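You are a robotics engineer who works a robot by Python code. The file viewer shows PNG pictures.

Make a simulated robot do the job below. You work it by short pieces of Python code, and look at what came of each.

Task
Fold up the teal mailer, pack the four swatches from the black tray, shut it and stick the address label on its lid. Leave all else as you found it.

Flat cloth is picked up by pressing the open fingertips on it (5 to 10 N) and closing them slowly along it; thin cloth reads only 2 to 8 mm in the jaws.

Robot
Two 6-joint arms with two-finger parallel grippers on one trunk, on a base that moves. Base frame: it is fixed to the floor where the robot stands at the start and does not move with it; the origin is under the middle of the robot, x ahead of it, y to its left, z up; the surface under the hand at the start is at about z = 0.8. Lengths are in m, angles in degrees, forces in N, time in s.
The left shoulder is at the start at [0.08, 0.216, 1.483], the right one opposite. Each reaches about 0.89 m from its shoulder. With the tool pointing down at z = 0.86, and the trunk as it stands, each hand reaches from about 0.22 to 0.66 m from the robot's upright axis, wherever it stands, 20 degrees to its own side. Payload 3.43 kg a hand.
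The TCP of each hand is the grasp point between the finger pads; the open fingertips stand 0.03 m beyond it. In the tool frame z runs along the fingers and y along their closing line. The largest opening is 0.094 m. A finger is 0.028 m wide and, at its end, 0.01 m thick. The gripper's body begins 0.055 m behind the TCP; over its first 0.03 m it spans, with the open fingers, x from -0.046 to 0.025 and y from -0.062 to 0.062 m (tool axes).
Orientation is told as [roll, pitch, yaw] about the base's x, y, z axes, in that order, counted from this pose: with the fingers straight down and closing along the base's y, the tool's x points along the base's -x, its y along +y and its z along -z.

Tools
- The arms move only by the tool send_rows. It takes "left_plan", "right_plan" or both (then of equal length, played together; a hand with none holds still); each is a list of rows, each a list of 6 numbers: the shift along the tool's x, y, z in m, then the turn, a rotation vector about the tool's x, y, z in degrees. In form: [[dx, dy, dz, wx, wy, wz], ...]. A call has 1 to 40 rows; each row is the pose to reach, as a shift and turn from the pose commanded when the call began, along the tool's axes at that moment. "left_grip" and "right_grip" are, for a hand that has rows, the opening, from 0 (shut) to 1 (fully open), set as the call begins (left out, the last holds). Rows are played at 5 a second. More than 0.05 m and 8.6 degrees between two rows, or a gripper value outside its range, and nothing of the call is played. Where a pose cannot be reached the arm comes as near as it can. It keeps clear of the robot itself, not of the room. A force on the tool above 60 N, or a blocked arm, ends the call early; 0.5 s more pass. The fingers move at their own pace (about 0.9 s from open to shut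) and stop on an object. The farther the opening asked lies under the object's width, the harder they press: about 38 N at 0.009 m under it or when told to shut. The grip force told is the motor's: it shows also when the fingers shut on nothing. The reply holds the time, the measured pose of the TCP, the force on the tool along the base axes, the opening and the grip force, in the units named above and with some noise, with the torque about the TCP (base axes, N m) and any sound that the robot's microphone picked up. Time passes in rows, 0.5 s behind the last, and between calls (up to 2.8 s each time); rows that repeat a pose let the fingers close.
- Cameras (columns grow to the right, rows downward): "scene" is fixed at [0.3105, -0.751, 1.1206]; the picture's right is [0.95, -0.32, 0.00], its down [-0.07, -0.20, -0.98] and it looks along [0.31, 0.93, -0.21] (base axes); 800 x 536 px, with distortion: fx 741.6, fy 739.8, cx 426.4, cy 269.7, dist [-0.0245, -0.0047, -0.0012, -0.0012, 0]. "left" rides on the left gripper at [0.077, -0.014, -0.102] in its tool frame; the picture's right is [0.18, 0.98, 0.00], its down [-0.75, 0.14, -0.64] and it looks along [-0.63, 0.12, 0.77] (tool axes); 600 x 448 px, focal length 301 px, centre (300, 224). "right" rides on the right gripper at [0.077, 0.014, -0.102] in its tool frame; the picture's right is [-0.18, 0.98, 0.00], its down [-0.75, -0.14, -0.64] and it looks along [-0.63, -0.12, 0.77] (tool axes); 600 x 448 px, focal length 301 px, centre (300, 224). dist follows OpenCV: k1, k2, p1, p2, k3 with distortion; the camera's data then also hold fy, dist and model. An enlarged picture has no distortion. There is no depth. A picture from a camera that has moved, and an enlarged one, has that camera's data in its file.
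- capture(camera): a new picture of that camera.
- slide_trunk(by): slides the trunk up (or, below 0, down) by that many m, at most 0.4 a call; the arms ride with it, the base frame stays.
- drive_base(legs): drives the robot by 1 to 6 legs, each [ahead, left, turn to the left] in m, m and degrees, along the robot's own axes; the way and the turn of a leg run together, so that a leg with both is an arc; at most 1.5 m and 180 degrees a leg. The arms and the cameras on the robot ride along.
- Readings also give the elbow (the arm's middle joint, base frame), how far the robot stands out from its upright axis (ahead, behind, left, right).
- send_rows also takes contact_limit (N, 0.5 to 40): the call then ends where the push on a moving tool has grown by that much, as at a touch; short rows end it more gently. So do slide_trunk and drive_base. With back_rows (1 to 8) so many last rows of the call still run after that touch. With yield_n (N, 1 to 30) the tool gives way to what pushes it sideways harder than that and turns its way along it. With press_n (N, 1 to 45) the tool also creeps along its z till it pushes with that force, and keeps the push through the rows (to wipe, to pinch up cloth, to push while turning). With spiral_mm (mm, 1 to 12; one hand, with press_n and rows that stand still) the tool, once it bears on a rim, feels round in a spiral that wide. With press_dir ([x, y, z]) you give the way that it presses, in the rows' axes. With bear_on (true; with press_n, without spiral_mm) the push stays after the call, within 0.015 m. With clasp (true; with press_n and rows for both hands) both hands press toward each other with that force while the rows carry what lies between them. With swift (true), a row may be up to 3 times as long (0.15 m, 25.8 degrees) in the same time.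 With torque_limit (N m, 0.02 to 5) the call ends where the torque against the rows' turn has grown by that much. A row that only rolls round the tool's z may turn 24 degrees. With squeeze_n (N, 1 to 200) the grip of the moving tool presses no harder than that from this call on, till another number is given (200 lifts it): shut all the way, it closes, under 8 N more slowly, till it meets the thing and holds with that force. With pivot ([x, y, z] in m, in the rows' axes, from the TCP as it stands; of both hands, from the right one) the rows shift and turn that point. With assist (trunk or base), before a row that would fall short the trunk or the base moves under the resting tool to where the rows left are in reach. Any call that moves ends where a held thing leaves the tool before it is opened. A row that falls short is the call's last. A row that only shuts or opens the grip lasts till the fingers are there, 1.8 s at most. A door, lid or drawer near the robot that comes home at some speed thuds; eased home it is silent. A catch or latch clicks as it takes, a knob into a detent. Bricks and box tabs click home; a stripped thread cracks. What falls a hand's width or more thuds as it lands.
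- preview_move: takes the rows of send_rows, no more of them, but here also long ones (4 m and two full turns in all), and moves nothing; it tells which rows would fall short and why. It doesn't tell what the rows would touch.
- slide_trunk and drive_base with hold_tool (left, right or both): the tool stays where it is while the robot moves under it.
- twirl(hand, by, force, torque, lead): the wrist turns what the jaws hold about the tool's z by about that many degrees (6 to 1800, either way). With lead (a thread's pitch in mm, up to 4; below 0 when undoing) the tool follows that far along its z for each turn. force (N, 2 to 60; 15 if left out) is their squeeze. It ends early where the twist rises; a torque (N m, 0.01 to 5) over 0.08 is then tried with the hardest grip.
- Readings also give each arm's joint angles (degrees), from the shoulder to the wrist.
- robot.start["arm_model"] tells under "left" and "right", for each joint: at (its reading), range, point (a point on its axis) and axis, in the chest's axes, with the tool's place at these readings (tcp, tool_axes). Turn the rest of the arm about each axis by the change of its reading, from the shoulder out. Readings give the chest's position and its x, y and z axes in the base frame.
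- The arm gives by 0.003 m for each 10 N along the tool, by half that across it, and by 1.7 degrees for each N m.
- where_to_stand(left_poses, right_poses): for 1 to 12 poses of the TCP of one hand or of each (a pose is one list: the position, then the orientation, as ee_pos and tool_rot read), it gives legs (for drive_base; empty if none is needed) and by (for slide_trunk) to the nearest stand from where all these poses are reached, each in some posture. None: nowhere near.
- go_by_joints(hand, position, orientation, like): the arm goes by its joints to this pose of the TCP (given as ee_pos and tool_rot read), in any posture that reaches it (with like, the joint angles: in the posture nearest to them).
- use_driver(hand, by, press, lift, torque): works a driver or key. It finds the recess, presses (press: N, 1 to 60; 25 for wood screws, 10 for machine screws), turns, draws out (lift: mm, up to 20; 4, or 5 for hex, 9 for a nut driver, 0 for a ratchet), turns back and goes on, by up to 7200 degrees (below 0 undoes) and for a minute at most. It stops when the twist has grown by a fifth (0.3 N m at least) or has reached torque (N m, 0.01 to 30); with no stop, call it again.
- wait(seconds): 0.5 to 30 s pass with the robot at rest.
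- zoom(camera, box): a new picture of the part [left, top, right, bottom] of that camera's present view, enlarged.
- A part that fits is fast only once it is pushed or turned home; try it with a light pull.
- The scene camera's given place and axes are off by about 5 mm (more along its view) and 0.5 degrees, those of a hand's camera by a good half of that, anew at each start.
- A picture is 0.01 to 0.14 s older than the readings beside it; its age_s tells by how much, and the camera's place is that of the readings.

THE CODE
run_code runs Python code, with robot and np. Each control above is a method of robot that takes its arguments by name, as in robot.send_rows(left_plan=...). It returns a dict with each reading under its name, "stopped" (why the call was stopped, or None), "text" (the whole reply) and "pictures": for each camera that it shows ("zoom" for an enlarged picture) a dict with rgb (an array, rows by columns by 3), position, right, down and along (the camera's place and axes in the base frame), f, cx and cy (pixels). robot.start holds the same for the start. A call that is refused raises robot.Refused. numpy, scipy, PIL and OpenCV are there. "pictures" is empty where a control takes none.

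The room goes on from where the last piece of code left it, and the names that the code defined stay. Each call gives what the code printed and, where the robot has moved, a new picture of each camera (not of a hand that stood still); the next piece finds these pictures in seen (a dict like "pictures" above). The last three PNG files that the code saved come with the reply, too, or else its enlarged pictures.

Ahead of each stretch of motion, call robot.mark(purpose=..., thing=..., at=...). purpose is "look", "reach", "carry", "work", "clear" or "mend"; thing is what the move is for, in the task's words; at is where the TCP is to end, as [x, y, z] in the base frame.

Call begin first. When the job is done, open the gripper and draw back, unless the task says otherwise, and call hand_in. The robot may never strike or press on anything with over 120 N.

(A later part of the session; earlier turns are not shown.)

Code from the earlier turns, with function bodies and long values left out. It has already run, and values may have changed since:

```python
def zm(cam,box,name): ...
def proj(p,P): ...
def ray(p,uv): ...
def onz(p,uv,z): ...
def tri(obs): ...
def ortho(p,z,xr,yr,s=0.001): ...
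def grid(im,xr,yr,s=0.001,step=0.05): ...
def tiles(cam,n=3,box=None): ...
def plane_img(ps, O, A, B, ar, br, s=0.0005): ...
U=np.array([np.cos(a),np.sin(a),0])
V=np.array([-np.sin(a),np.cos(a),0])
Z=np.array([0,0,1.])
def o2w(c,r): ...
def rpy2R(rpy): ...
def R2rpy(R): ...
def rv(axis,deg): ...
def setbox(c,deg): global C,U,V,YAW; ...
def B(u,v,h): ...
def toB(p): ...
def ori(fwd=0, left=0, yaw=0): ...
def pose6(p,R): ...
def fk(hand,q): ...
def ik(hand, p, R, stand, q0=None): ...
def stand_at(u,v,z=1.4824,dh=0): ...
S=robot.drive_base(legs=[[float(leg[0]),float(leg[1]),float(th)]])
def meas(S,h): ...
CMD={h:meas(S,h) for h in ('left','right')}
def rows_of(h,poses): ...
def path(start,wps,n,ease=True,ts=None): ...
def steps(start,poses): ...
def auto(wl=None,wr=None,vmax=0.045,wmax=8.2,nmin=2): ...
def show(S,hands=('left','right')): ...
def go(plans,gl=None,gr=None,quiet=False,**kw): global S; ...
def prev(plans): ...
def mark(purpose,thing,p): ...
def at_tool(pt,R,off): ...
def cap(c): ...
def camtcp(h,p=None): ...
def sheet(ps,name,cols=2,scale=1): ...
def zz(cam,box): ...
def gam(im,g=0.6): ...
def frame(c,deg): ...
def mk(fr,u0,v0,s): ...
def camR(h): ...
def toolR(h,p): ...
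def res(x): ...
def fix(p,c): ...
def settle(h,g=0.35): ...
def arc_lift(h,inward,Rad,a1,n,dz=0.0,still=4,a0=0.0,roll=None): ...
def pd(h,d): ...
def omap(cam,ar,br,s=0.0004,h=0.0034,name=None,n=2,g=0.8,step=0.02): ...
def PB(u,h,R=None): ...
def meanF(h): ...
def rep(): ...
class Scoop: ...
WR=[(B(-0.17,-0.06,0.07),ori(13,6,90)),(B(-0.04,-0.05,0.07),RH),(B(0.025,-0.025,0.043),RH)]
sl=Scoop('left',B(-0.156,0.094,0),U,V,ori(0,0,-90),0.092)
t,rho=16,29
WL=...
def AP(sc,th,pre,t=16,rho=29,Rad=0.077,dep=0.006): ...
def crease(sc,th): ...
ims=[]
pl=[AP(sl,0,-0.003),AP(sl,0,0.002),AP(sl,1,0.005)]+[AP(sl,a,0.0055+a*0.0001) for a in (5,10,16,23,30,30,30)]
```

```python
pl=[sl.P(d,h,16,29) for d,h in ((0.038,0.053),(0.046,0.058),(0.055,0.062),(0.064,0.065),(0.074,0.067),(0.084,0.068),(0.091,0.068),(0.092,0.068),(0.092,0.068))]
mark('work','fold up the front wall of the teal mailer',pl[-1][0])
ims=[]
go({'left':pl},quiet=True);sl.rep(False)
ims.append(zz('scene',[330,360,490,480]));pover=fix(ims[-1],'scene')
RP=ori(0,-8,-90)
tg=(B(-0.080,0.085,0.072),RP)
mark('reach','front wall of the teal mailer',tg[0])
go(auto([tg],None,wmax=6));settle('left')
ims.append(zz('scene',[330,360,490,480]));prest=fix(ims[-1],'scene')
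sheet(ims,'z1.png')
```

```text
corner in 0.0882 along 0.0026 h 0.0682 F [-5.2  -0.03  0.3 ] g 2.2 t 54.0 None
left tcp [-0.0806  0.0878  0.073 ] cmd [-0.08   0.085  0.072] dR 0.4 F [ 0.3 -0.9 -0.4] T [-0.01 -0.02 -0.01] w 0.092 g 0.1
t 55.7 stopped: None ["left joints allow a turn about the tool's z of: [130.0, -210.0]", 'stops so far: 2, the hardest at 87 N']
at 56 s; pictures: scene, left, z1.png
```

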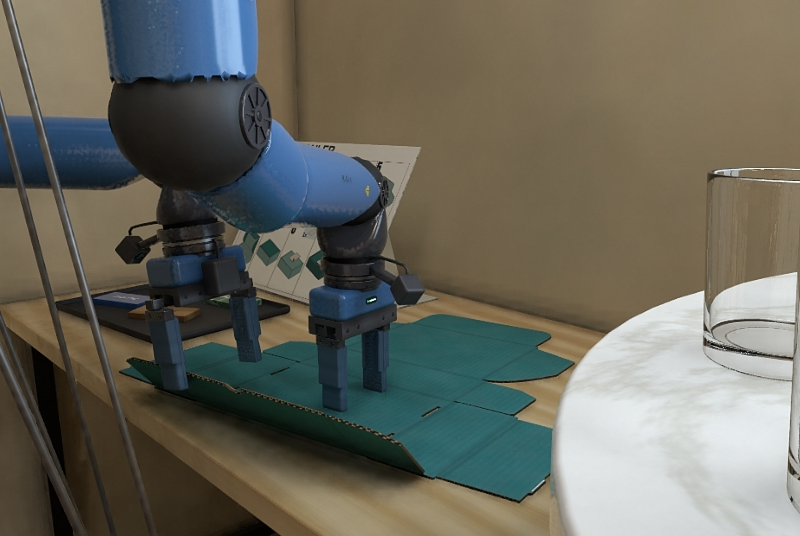

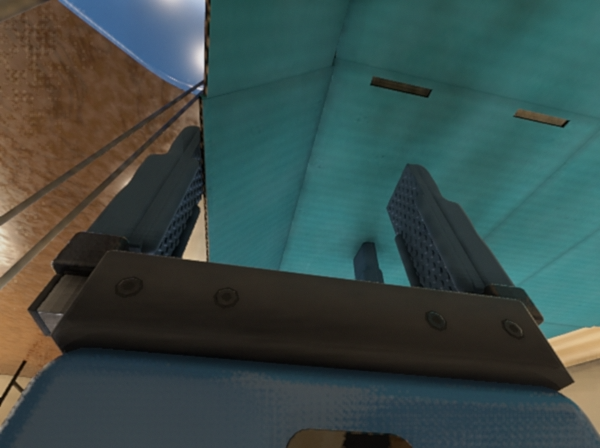

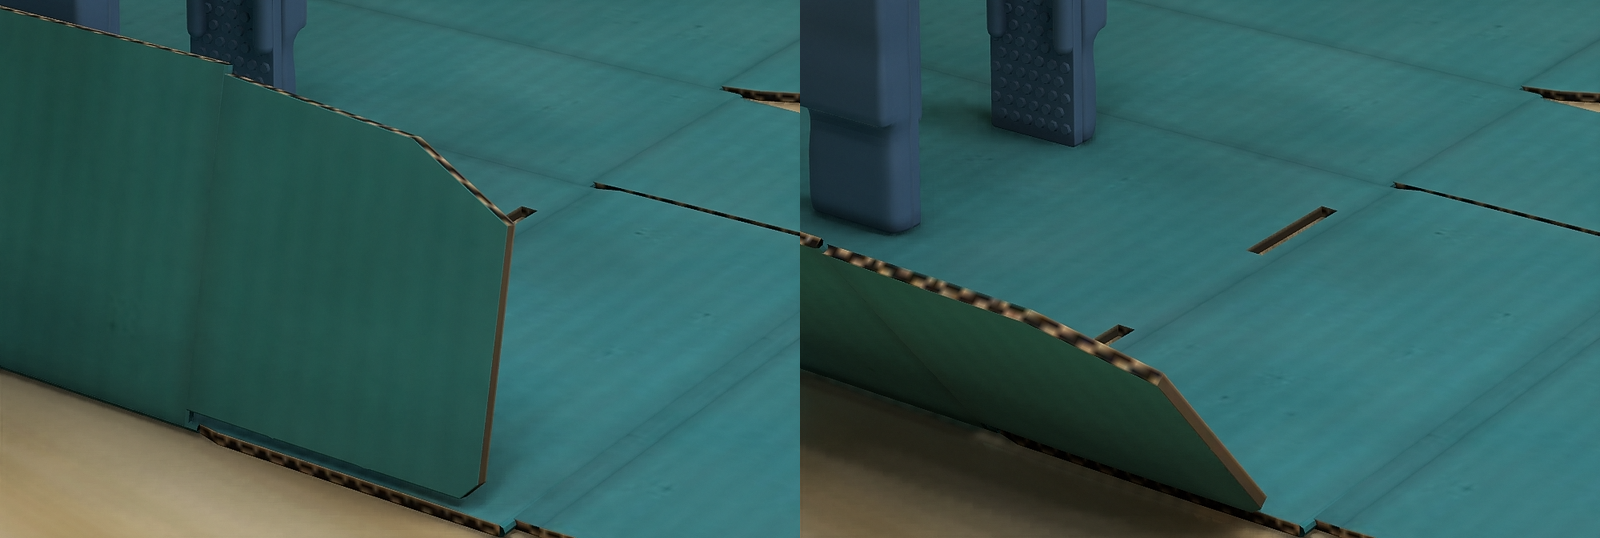

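```python
def onplane(p,uv,P,n):
    o,d=ray(p,uv);return o+d*((np.asarray(P)-o)@n)/(d@n)
def onv(p,uv,v): return toB(onplane(p,uv,B(0,v,0),V))
def onu(p,uv,u): return toB(onplane(p,uv,B(u,0,0),U))
for p,a,b in ((pover,(510,225),(483,484)),(prest,(358,382),(460,510))):
    A=onv(p,a,-0.1917);Bb=onv(p,b,-0.1917);print(A,Bb,np.degrees(np.arctan2(A[2]-Bb[2],-(A[0]-Bb[0]))),np.linalg.norm(A-Bb))
print(onv(pover,(232,66),-0.117),onv(pover,(190,412),-0.117),onv(prest,(22,243),-0.117))
q=zz('left',[140,90,300,250]);q2=zz('scene',[110,330,230,420])
sheet([gam(q['rgb']),gam(q2['rgb'])],'z1.png')
omap('left',(-0.12,0.15),(-0.2,0.25))
```

```text
[-0.0672 -0.1917  0.0619] [-0.0769 -0.1917  0.0102] 100.66257871318732 0.052638001388711574
[-0.1192 -0.1917  0.0489] [-0.0852 -0.1917  0.0081] 50.125408029441985 0.053105774586659805
[-0.0604 -0.117   0.0781] [-0.0768 -0.117   0.0056] [-0.1279 -0.117   0.0621]
at 56 s; pictures: z1.png, o_left.png
```

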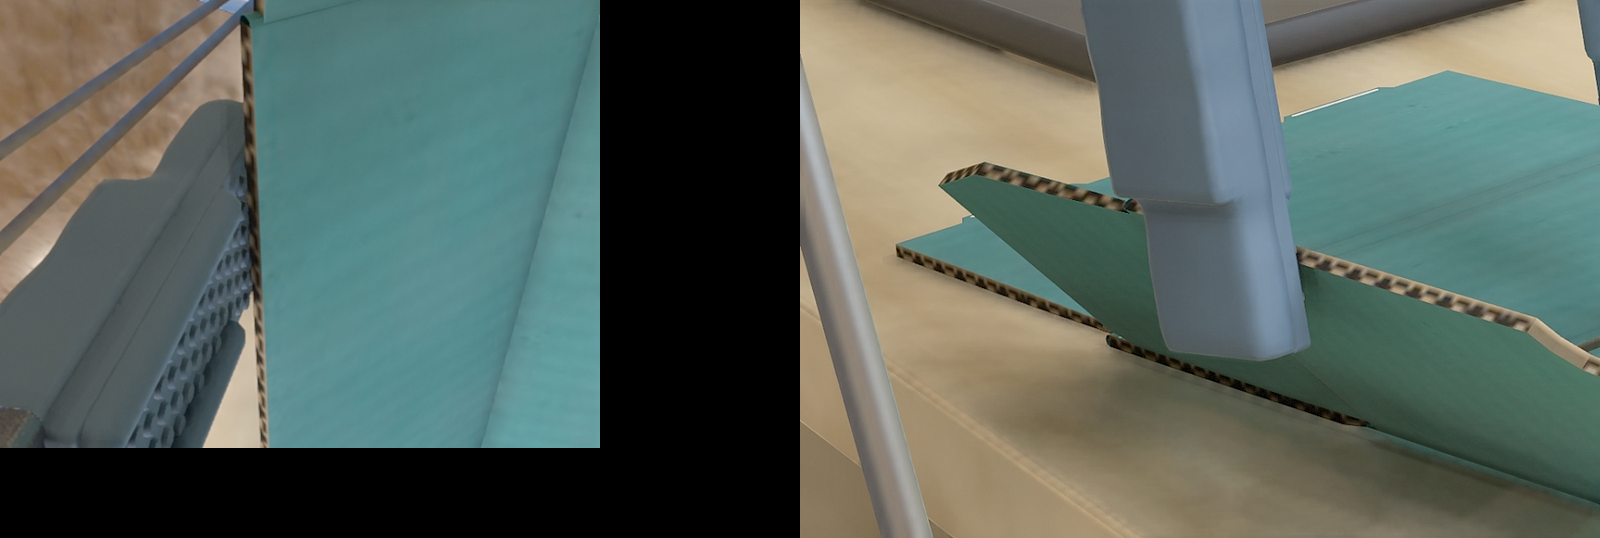

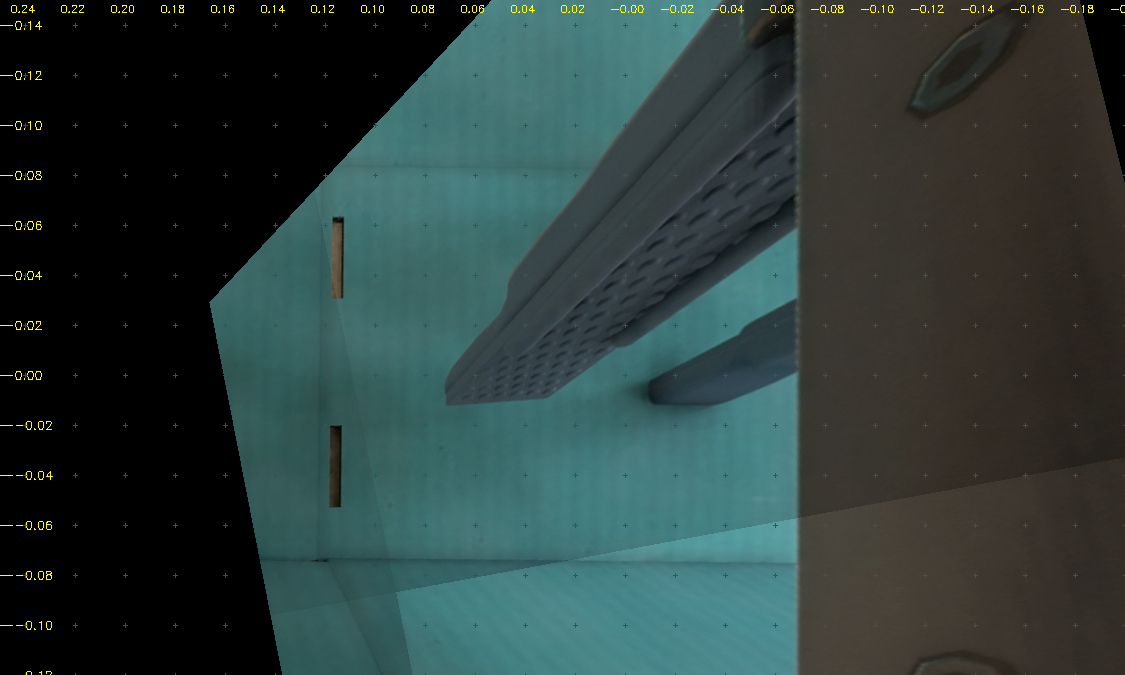

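```python
setbox(B(0.0038,0.001,0),YAW-0.45)
def unload(h,F):
    # true commanded pose after a press: below the measured one by the arm's give
    p,R=meas(S,h);CMD[h]=(p-R[:,2]*(-1)*0.00037*F,R)
p,R=meas(S,'right');CMD['right']=(p-Z*0.00037*30,R)
RH=ori(0,0,90)
mark('reach','base of the teal mailer',B(0.047,-0.025,0.033))
pl=[(p+Z*0.002,R),(p+Z*0.012,RH),(B(0.04,-0.025,0.048),RH),(B(0.047,-0.025,0.043),RH)]
go({'right':pl},gr=0.036);print(settle('right',0.9))
mark('work','hold the teal mailer down',B(0.047,-0.025,0.033))
go({'right':[CMD['right']]*6},press_n=26,bear_on=True)
OL=[0,-0.046,0.03];RP=ori(0,-4,-90)
def FW(th,r=0.060,v=0.085):
    a=np.radians(th);t=0.0034
    return at_tool(B(-0.079-r*np.cos(a)-t*np.sin(a)+0.002*np.sin(a),v,0.0034+r*np.sin(a)-t*np.cos(a)),RP,OL)
mark('work','crease the front wall of the teal mailer',FW(170)[0])
pl=[at_tool(B(-0.118,0.085,0.05),RP,OL),at_tool(B(-0.10,0.085,0.057),RP,OL)]+[FW(a) for a in (90,105,120,132,142,142,142)]
go({'left':pl});print(meanF('left'))
```

```text
right tcp [ 0.047  -0.0275  0.0413] cmd [ 0.047 -0.025  0.043] dR 0.6 F [ 0.  -0.1 -0.4] T [-0.06 -0.01  0.01] w 0.0357 g 0.0
t 57.2 stopped: None ["right joints allow a turn about the tool's z of: [240.0, -100.0]", 'stops so far: 2, the hardest at 87 N']
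[ 0.047  -0.0273  0.0419]
right tcp [ 0.0467 -0.0262  0.033 ] cmd [ 0.0467 -0.0262  0.033 ] dR 0.0 F [-3.1 -2.6 26.4] T [-0.02  0.08  0.04] w 0.0353 g 0.0
t 58.5 stopped: None ['left_mean force: [-0.16, -0.05, -0.16]', 'right_mean force: [-0.52, -2.54, 16.02]', "right joints allow a turn about the tool's z of: [240.0, -100.0]", 'stops so far: 2, the hardest at 87 N']
left tcp [0.0138 0.0877 0.0757] cmd [0.0134 0.0871 0.0729] dR 0.4 F [-2.8 -0.6  4.1] T [0.03 0.25 0.06] w 0.0923 g 0.9
t 60.4 stopped: None ['left_mean force: [-2.03, -1.63, 4.45]', 'right_mean force: [-0.38, -3.7, 25.48]', "left joints allow a turn about the tool's z of: [110.0, -150.0]", 'stops so far: 2, the hardest at 87 N']
[-2.6  -0.07  4.45]
at 60 s; pictures: scene, right, left
```

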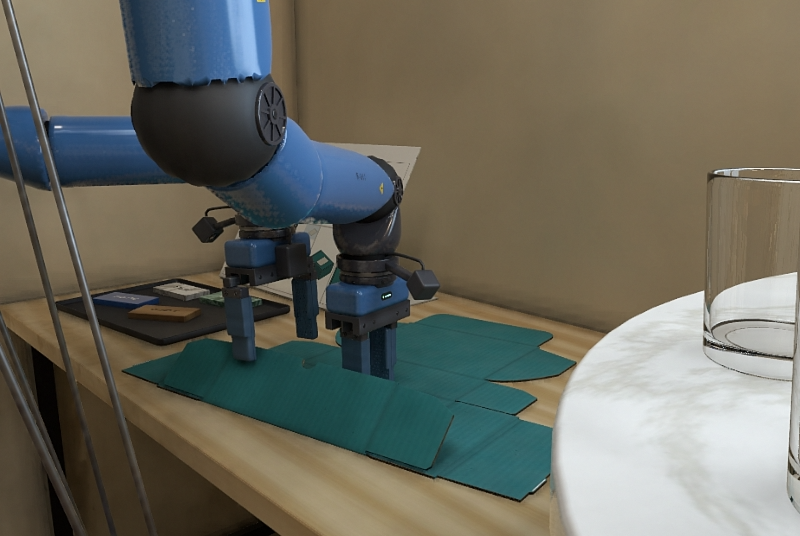

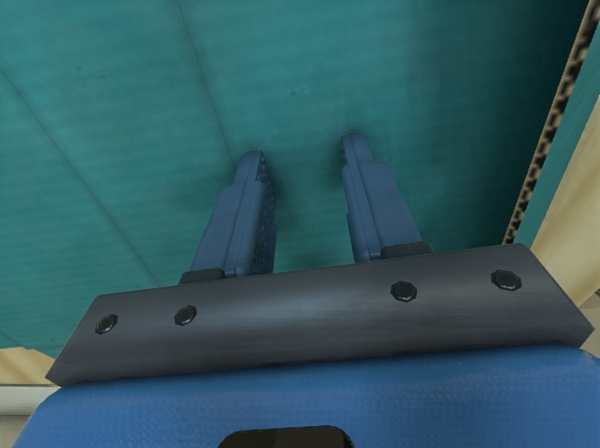

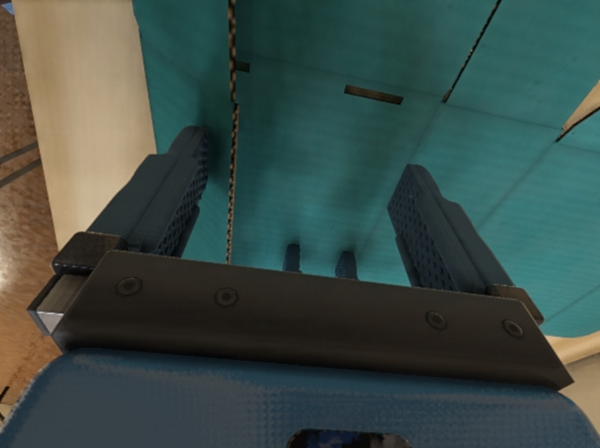

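```python
go({'left':[FW(a) for a in (150,158,165,171,175,175,175,175)]},contact_limit=12);print(meanF('left'))
def wallang(p,a,b):
    A=onv(p,a,-0.1917);Bb=onv(p,b,-0.1917);return np.degrees(np.arctan2(A[2]-Bb[2],-(A[0]-Bb[0])))
ims=[zz('scene',[330,360,490,480])]
if not S['stopped']:
    tg=at_tool(B(-0.125,0.085,0.046),RP,OL)
    pl=[FW(a) for a in (160,140,120,100)]+[at_tool(B(-0.10,0.085,0.056),RP,OL),at_tool(B(-0.118,0.085,0.05),RP,OL),tg]
    mark('reach','front wall of the teal mailer',tg[0])
    go({'left':pl});settle('left')
    ims.append(zz('scene',[330,360,490,480]));prest=fix(ims[-1],'scene')
sheet(ims,'z1.png')
```

```text
left tcp [0.0179 0.0879 0.0717] cmd [0.0179 0.0879 0.0717] dR 0.0 F [-4.1  0.6  3.7] T [0.05 0.33 0.  ] w 0.0929 g 2.2
t 61.7 stopped: stopped in row 3 (left hand): the force on the tool changed by as much as was asked; the commanded pose now lies on the row's line, as far along as the tool got ["left joints allow a turn about the tool's z of: [110.0, -150.0]", 'stops so far: 2, the hardest at 87 N', "stopped in row 3 (left hand): the force on the tool changed by as much as was asked; the commanded pose now lies on the row's line, as far along as the tool got"]
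[-4.08  0.58  3.7 ]
at 62 s; pictures: scene, left, z1.png
```

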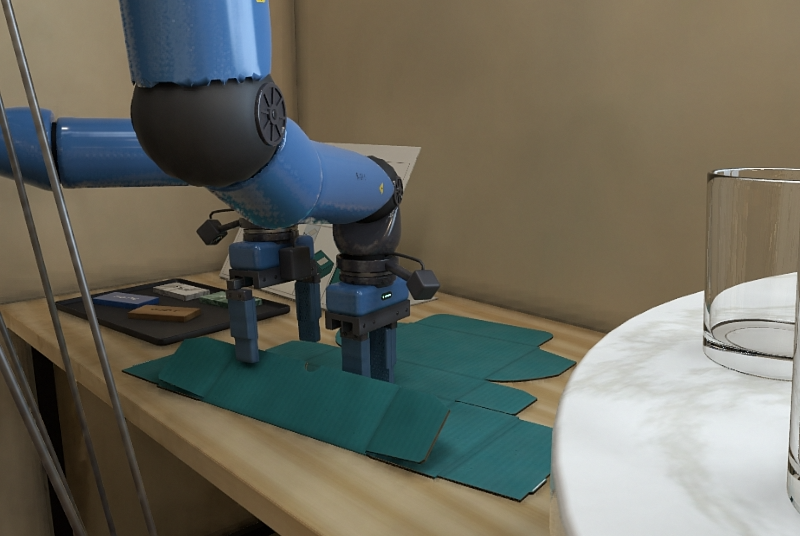

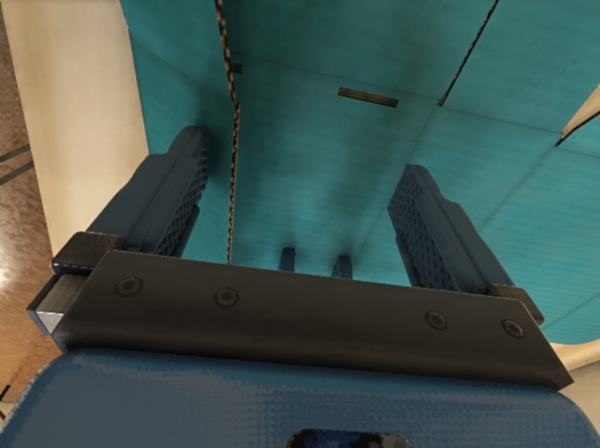

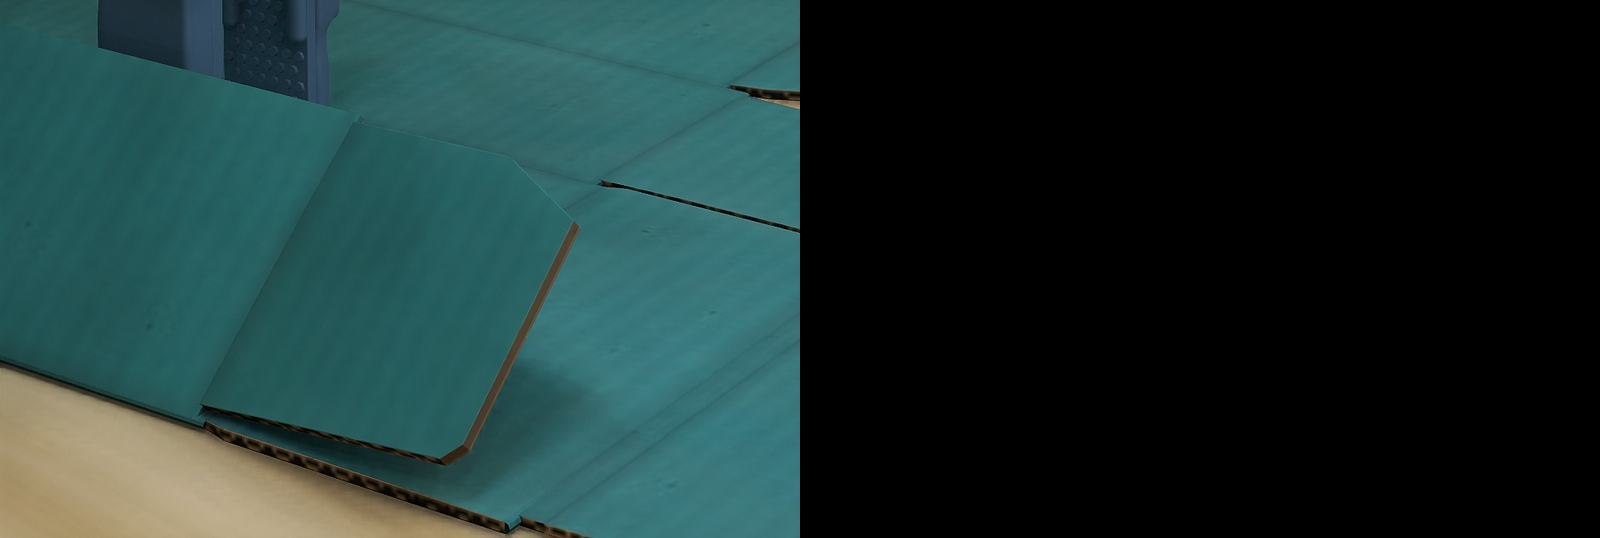

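```python
print(onv(fix(ims[0],'scene'),(358,120),-0.117),onv(fix(ims[0],'scene'),(202,407),-0.117))
tg=at_tool(B(-0.122,0.085,0.046),RP,OL)
pl=[FW(a) for a in (130,115,98)]+[at_tool(B(-0.10,0.085,0.056),RP,OL),at_tool(B(-0.116,0.085,0.05),RP,OL),tg]
mark('reach','front wall of the teal mailer',tg[0])
go({'left':pl});print(settle('left',0.7))
prest=fix(zz('scene',[330,360,490,480]),'scene');sheet([prest],'z1.png',1)
```

```text
[-0.0163 -0.117   0.0507] [-0.0737 -0.117   0.0039]
left tcp [-0.0742  0.0856  0.0705] cmd [-0.076   0.0871  0.0759] dR 1.2 F [-0.5  0.5  0.5] T [ 0.04  0.01 -0.02] w 0.0918 g 0.0
t 63.7 stopped: None ["left joints allow a turn about the tool's z of: [130.0, -210.0]", 'stops so far: 2, the hardest at 87 N']
[-0.0745  0.0854  0.0711]
at 64 s; pictures: scene, left, z1.png
```

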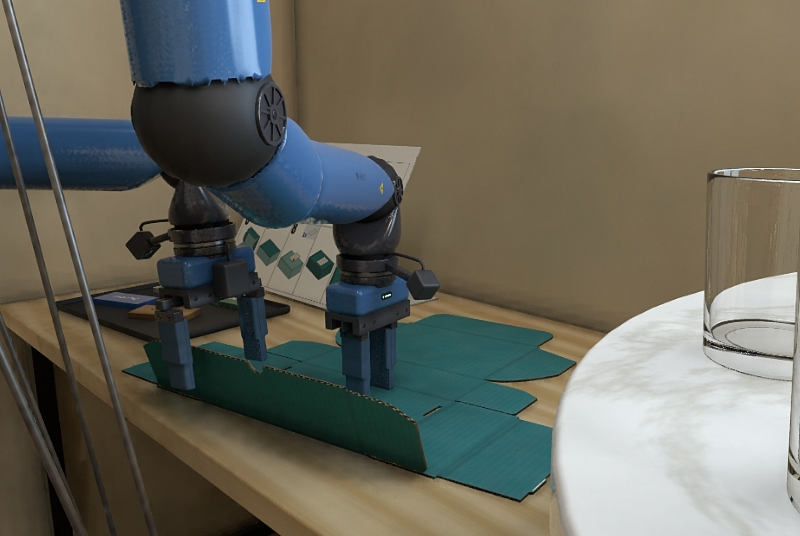

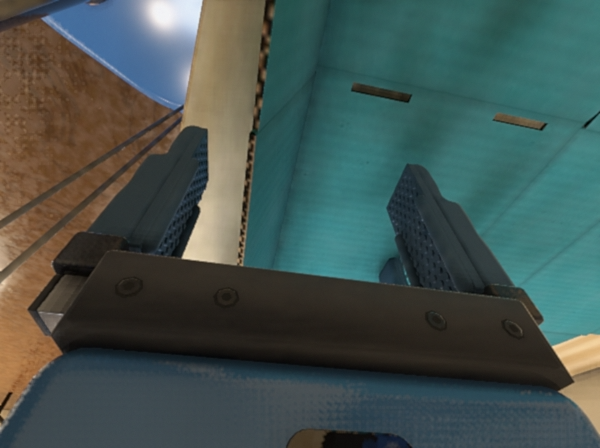

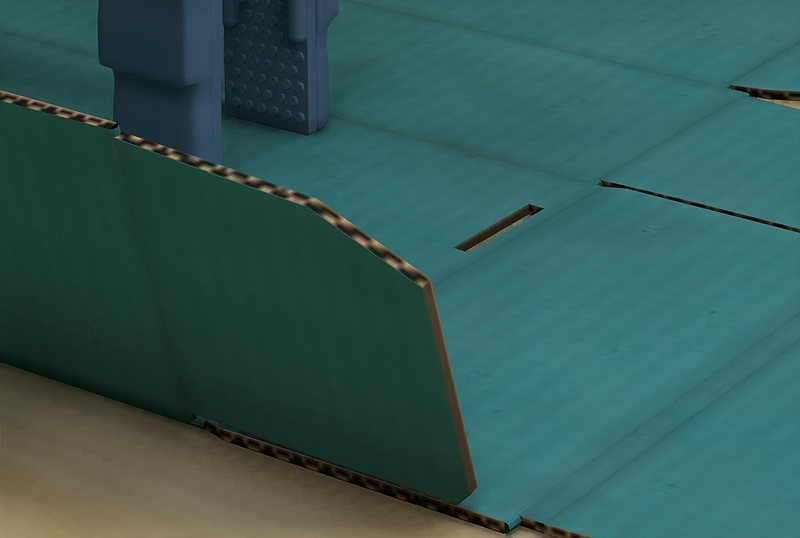

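```python
print(wallang(prest,(424,288),(469,494)),onv(prest,(116,127),-0.117),onv(prest,(192,415),-0.117))
CMD['left']=(CMD['left'][0],meas(S,'left')[1])
omap('left',(-0.12,0.15),(-0.2,0.25));omap('right',(-0.12,0.22),(-0.2,0.1))
```

```text
72.83328355458893 [-0.0995 -0.117   0.0757] [-0.0771 -0.117   0.0034]
at 64 s; pictures: o_left.png, o_right.png
```

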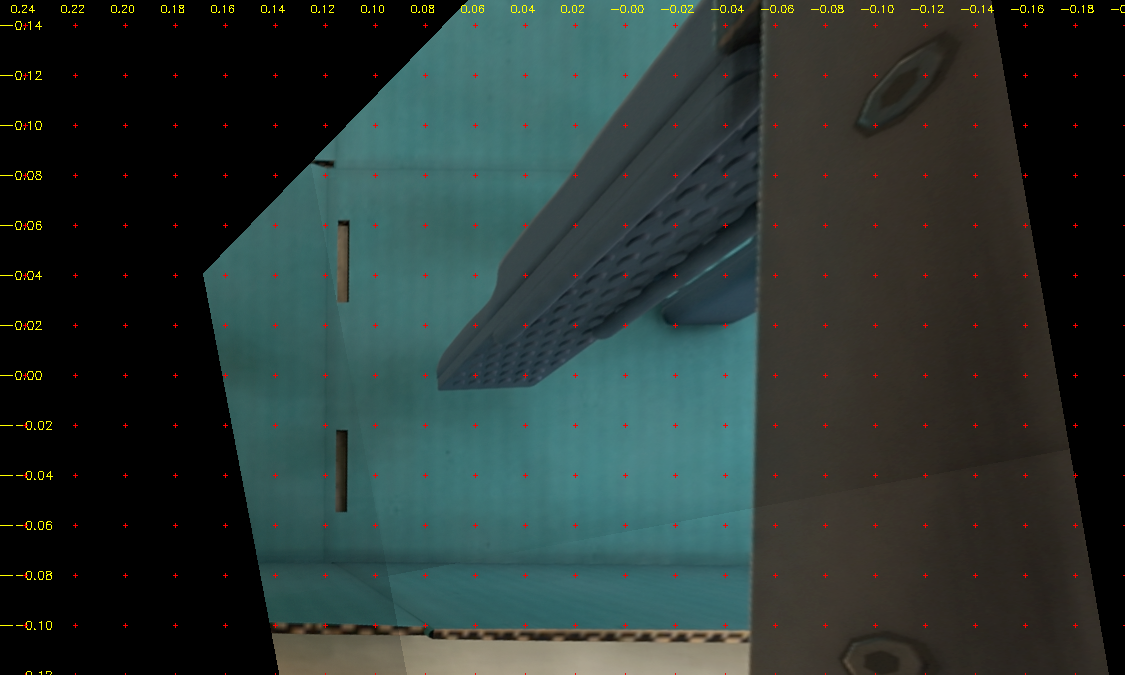

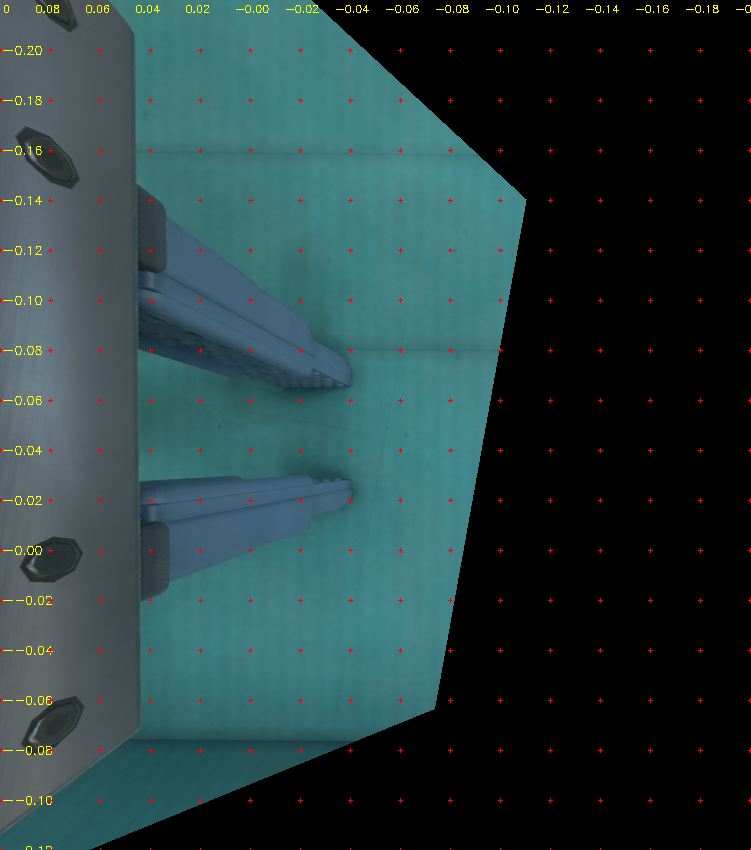

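```python
setbox(B(0.0028,-0.0008,0),YAW-0.5)
def released(h,F):
    p,R=meas(S,h);CMD[h]=(p-Z*0.00037*F,R);return p,R
pR,RR=released('right',26)
RH=ori(0,0,90)
se=Scoop('left',B(0.110,0.1917,0),-V,-U,ori(),0.05);print(se.off)
WL=[(B(-0.08,0.095,0.118),ori(0,-4,-88)),(B(0.0,0.16,0.125),ori(0,-4,-50)),se.P(-0.005,0.04,5.5),se.P(-0.004,0.012,5.5)]
n=16
Lp=path(CMD['left'],WL,n);print(steps(CMD['left'],Lp))
Rp=[(pR+Z*0.002,RR),(pR+Z*0.012,RH)]+path((pR+Z*0.012,RH),[(B(0.012,-0.034,0.05),RH),(B(-0.002,-0.035,0.043),RH)],8)
Rp+=[Rp[-1]]*(n-len(Rp))
pl={'left':Lp,'right':Rp};prev(pl)
```

```text
[-0.014  0.025  0.03 ]
(np.float64(0.026883066823906367), np.float64(8.067411386680956))
every row is in reach
at 64 s; pictures: scene
```

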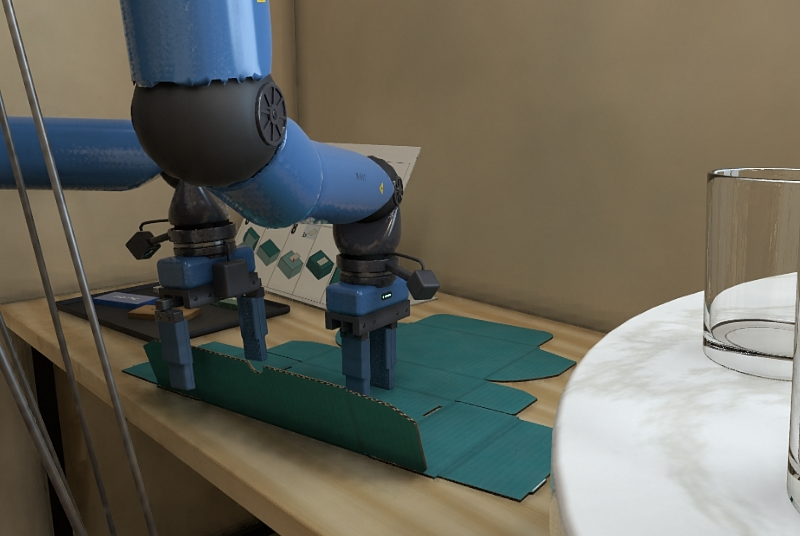

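```python
WL[0]=(B(-0.090,0.092,0.118),ori(0,-4,-88))
Lp=path(CMD['left'],WL,n);pl={'left':Lp,'right':Rp}
mark('reach','left back ear of the teal mailer',Lp[-1][0])
go(pl,gl=0.05,gr=0.075);print(settle('left',0.6),settle('right',0.9))
mark('work','hold the teal mailer down',B(-0.002,-0.035,0.033))
go({'right':[CMD['right']]*6},press_n=32,bear_on=True);print(settle('left',0.4))
omap('left',(-0.02,0.3),(0.0,0.34))
```

```text
left tcp [0.1125 0.173  0.0431] cmd [0.11   0.1737 0.0443] dR 0.3 F [-0.1  0.2  0.1] T [0.02 0.01 0.02] w 0.05 g 0.1
right tcp [-0.0016 -0.0357  0.0428] cmd [-0.002 -0.035  0.043] dR 0.6 F [-0.5 -0.1  0.2] T [-0.    0.01  0.04] w 0.0753 g 0.0
t 67.9 stopped: None ["left joints allow a turn about the tool's z of: [180.0, -150.0]", "right joints allow a turn about the tool's z of: [240.0, -100.0]", 'stops so far: 2, the hardest at 87 N']
[0.1122 0.173  0.044 ] [-0.0017 -0.0361  0.0434]
right tcp [-0.0019 -0.0351  0.0327] cmd [-0.0019 -0.0351  0.0327] dR 0.0 F [-3.5 -7.1 33.6] T [-0.11 -0.08  0.01] w 0.0745 g 0.1
t 69.3 stopped: None ['left_mean force: [-0.08, -0.2, -0.07]', 'right_mean force: [0.31, -3.47, 17.92]', "right joints allow a turn about the tool's z of: [240.0, -100.0]", 'stops so far: 2, the hardest at 87 N']
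[0.1092 0.1719 0.0456]
at 69 s; pictures: scene, right, left, o_left.png
```

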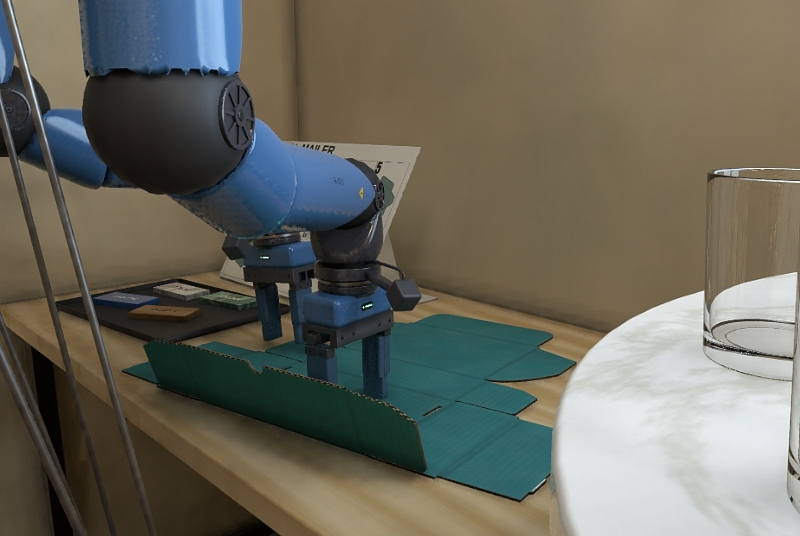

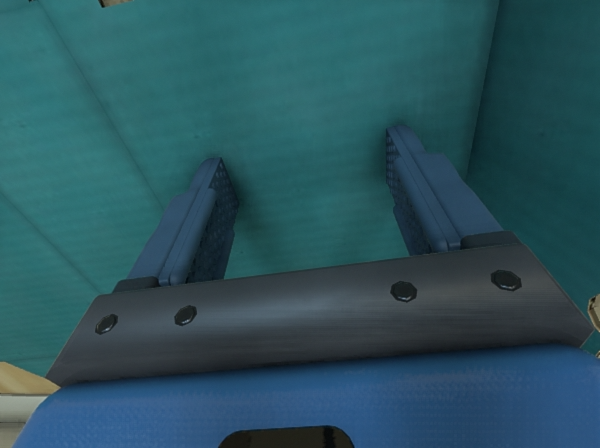

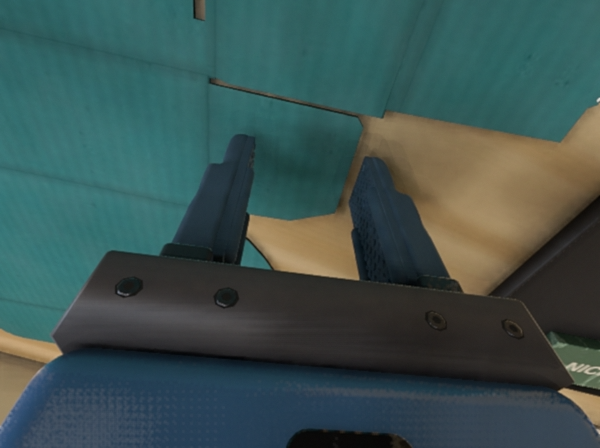

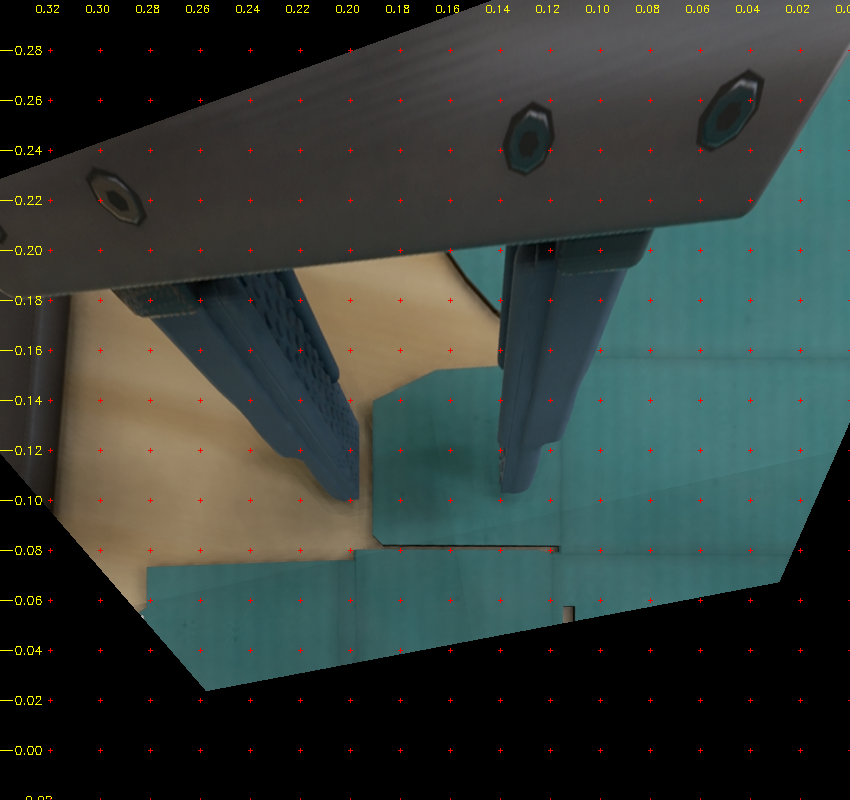

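```python
settle('left',0.6)
se=Scoop('left',B(0.111,0.1910,0),-V,-U,ori(),0.05)
def EP(sc,th,t=5.5,Rad=0.0745,N=7.5,h0=0.0008):
    a=np.radians(th);ft=1.3*min(1,th/14)
    return sc.P(Rad*(1-np.cos(a))+0.00068*(N*np.cos(a)+ft*np.sin(a)),h0+Rad*np.sin(a)+0.00037*(ft*np.cos(a)-N*np.sin(a))+0.0009*(1-np.cos(a)),t)
mark('work','fold the left back ear of the teal mailer',EP(se,60)[0])
pl=[se.P(-0.004,0.005,5.5),se.P(-0.003,0.001,5.5),se.P(-0.001,-0.0002,5.5),se.P(0.002,-0.0015,5.5),se.P(0.004,-0.003,5.5),se.P(0.0052,-0.003,5.5),se.P(0.0052,0.0,5.5)]+[EP(se,a) for a in (3,7,12,18,25,32,32)]
go({'left':pl},quiet=True);ims=[];se.rep();ims.append(zz('left',[280,120,440,240]));sheet(ims,'z1.png')
```

```text
corner in 0.0108 along 0.0006 h 0.0403 F [2.69 9.47 5.1 ] g 4.3 t 72.3 None
at 72 s; pictures: scene, left, z1.png
```

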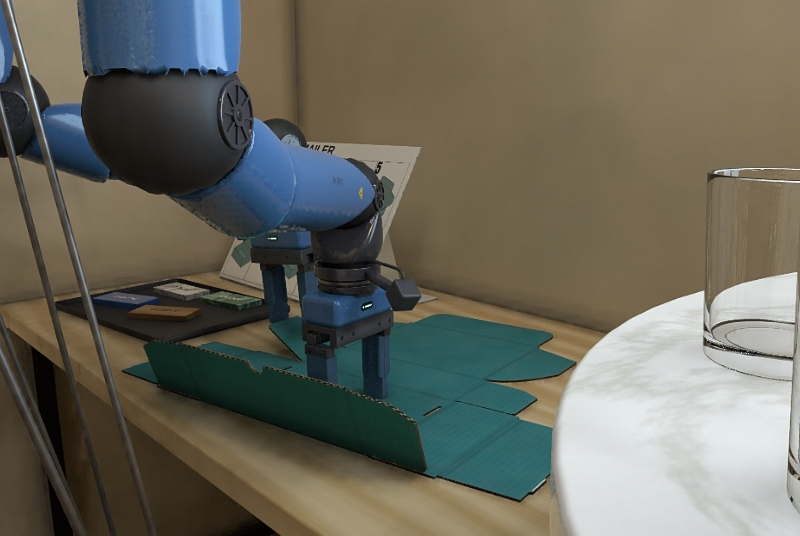

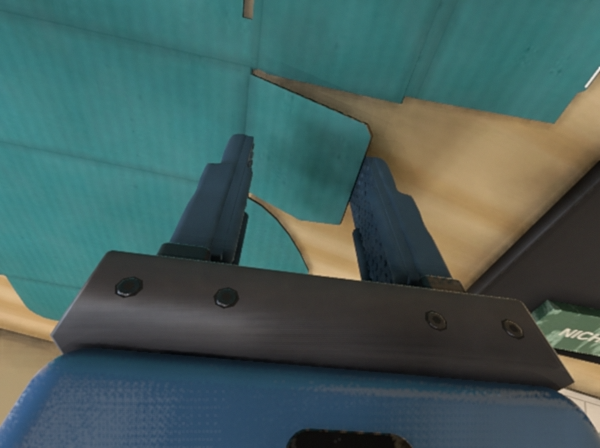

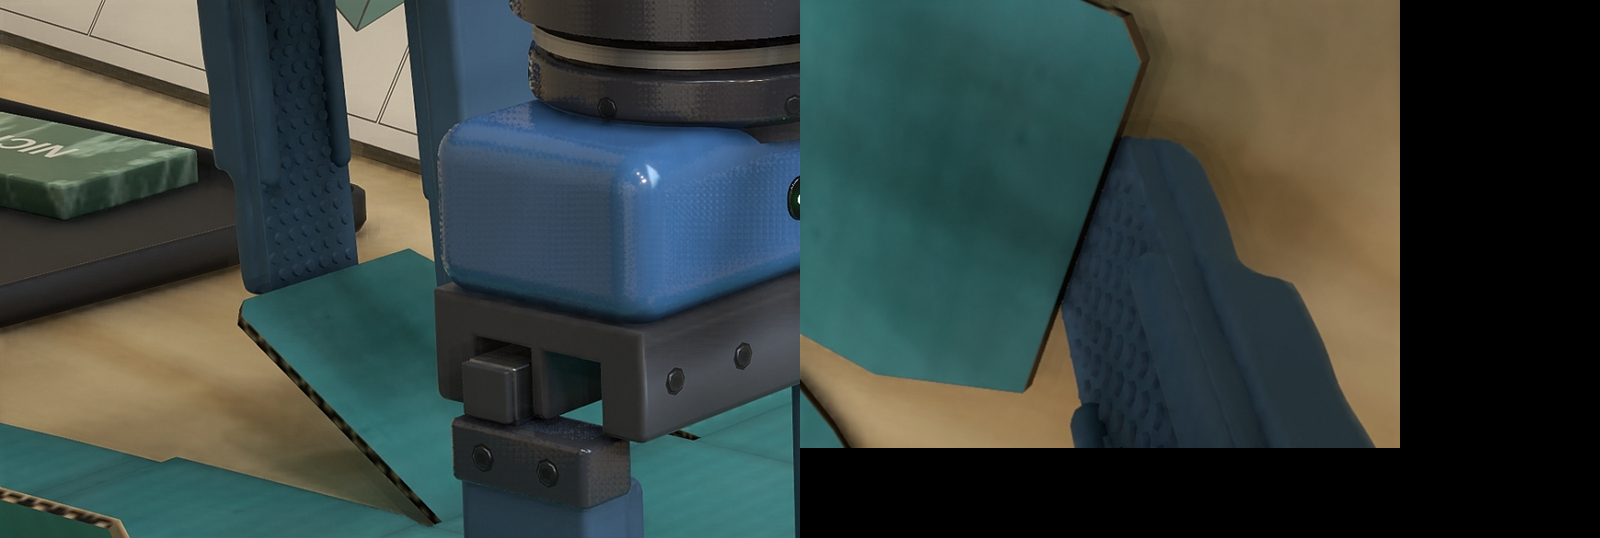

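```python
def EF(sc,th,r,t=5.5,Rad=0.0745):
    a=np.radians(th);tk=0.0017
    return sc.P(Rad-r*np.cos(a)-tk*np.sin(a),0.0017+r*np.sin(a)-tk*np.cos(a),t)
pl=[EP(se,a,N=6.5) for a in (42,53,64,75,86,97,108)]+[EF(se,120,0.071),EF(se,131,0.066),EF(se,138,0.062),EF(se,138,0.062)]
mark('work','fold the left back ear of the teal mailer',pl[-1][0])
go({'left':pl},quiet=True);ims=[];se.rep();ims.append(zz('left',[230,60,470,240]));sheet(ims,'z1.png')
```

```text
corner in 0.1166 along -0.0004 h 0.0440 F [-0.5 -0.   0.3] g 0.4 t 75.4 None
at 75 s; pictures: scene, left, z1.png
```

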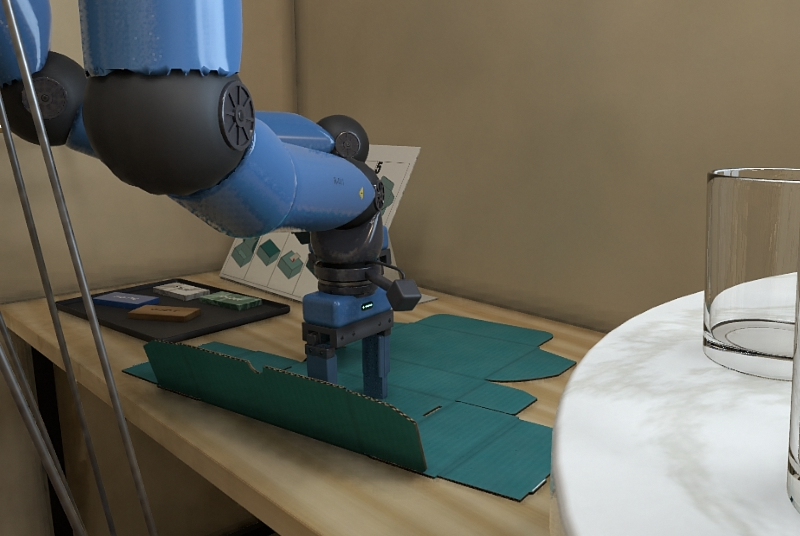

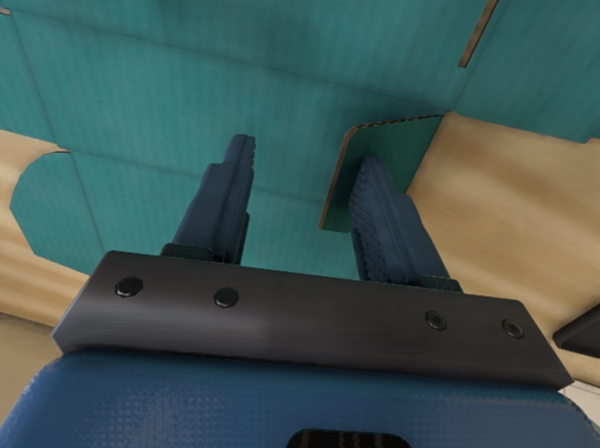

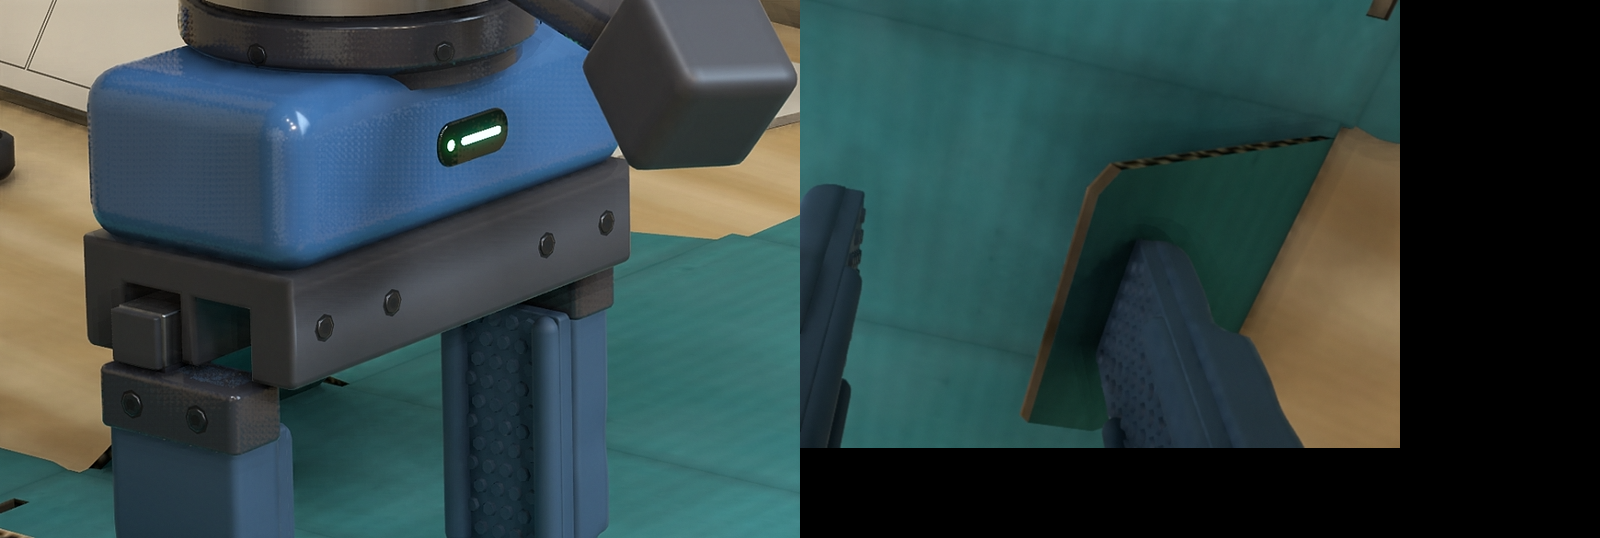

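```python
pl=[EF(se,a,0.060) for a in (145,152,159,166,172,172)]
go({'left':pl},contact_limit=5,quiet=True);ims=[];se.rep(False);ims.append(zz('left',[230,60,470,240]));sheet(ims,'z1.png',1);show(S)
```

```text
corner in 0.1324 along -0.0002 h 0.0107 F [0.3 1.4 2.1] g 0.1 t 77.2 None
left tcp [0.1112 0.0368 0.0431] cmd [0.111  0.0353 0.044 ] dR 0.3 F [0.3 1.4 2.1] T [ 0.08 -0.03 -0.03] w 0.0499 g 0.1
right tcp [-0.0019 -0.035   0.0327] cmd [-0.0019 -0.0351  0.0327] dR 0.2 F [-3.7 -6.3 32.2] T [-0.08 -0.1  -0.02] w 0.0745 g 0.1
t 77.2 stopped: None ["left joints allow a turn about the tool's z of: [200.0, -140.0]", 'stops so far: 2, the hardest at 87 N']
at 77 s; pictures: scene, left, z1.png
```

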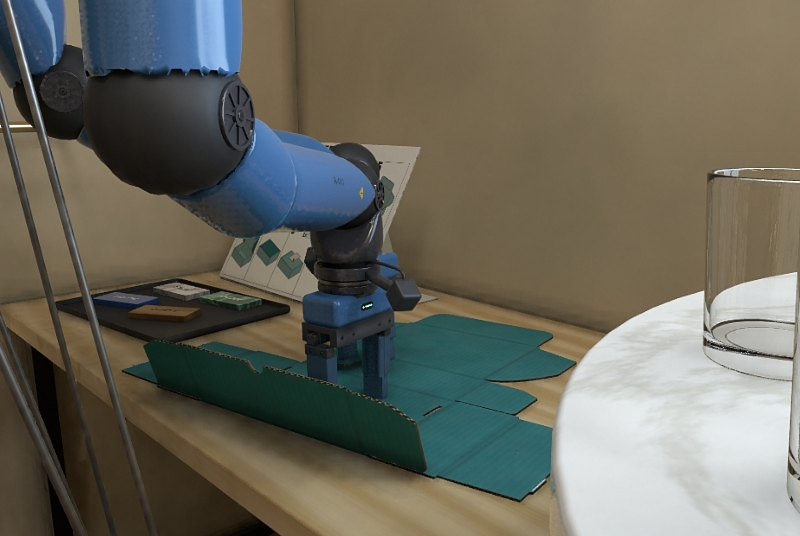

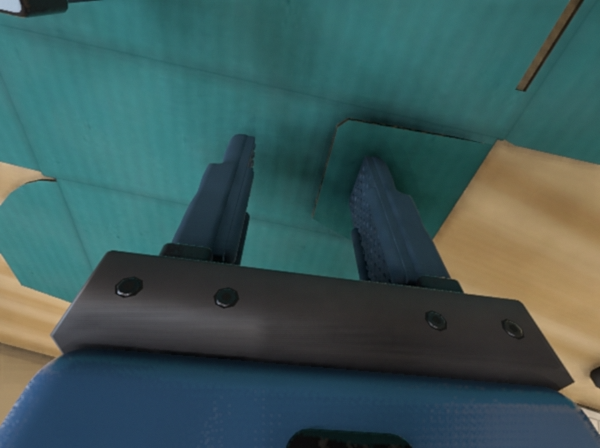

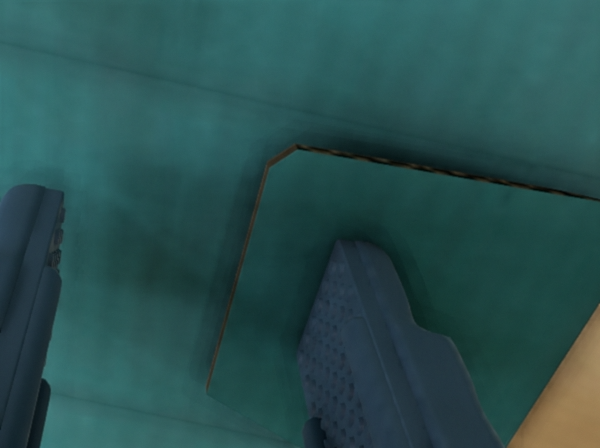

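```python
HU,HH=0.079,0.0025
def WQ(th,a,b,v,lean,off=(0,0,0.020)):
    t=np.radians(th)
    return at_tool(B(HU+a*np.cos(t)-b*np.sin(t),v,HH+a*np.sin(t)+b*np.cos(t)),ori(lean),off)
tg=WQ(0,0.053,0.061,0.1165,-25)
pl=[EF(se,a,0.060) for a in (158,140,122)]
mid=(B(0.118,0.098,0.082),ori(-7,-3))
pl+=path(pl[-1],[mid,tg],5)
print(steps(CMD['left'],pl));prev({'left':pl})
mark('reach','left back ear of the teal mailer',tg[0])
go({'left':pl});print(settle('left'))
sheet([zz('left',[180,40,460,250]),zz('scene',[250,280,384,370])],'z1.png')
```

```text
(np.float64(0.021059710193127627), np.float64(6.535465725726248))
every row is in reach
left tcp [0.1397 0.1189 0.0796] cmd [0.1405 0.1165 0.0816] dR 0.2 F [0.5 0.2 1.3] T [-0.    0.01 -0.01] w 0.0499 g 0.1
t 79.1 stopped: None ["left joints allow a turn about the tool's z of: [190.0, -150.0]", 'stops so far: 2, the hardest at 87 N']
[0.1404 0.1183 0.0793]
at 79 s; pictures: scene, left, z1.png
```

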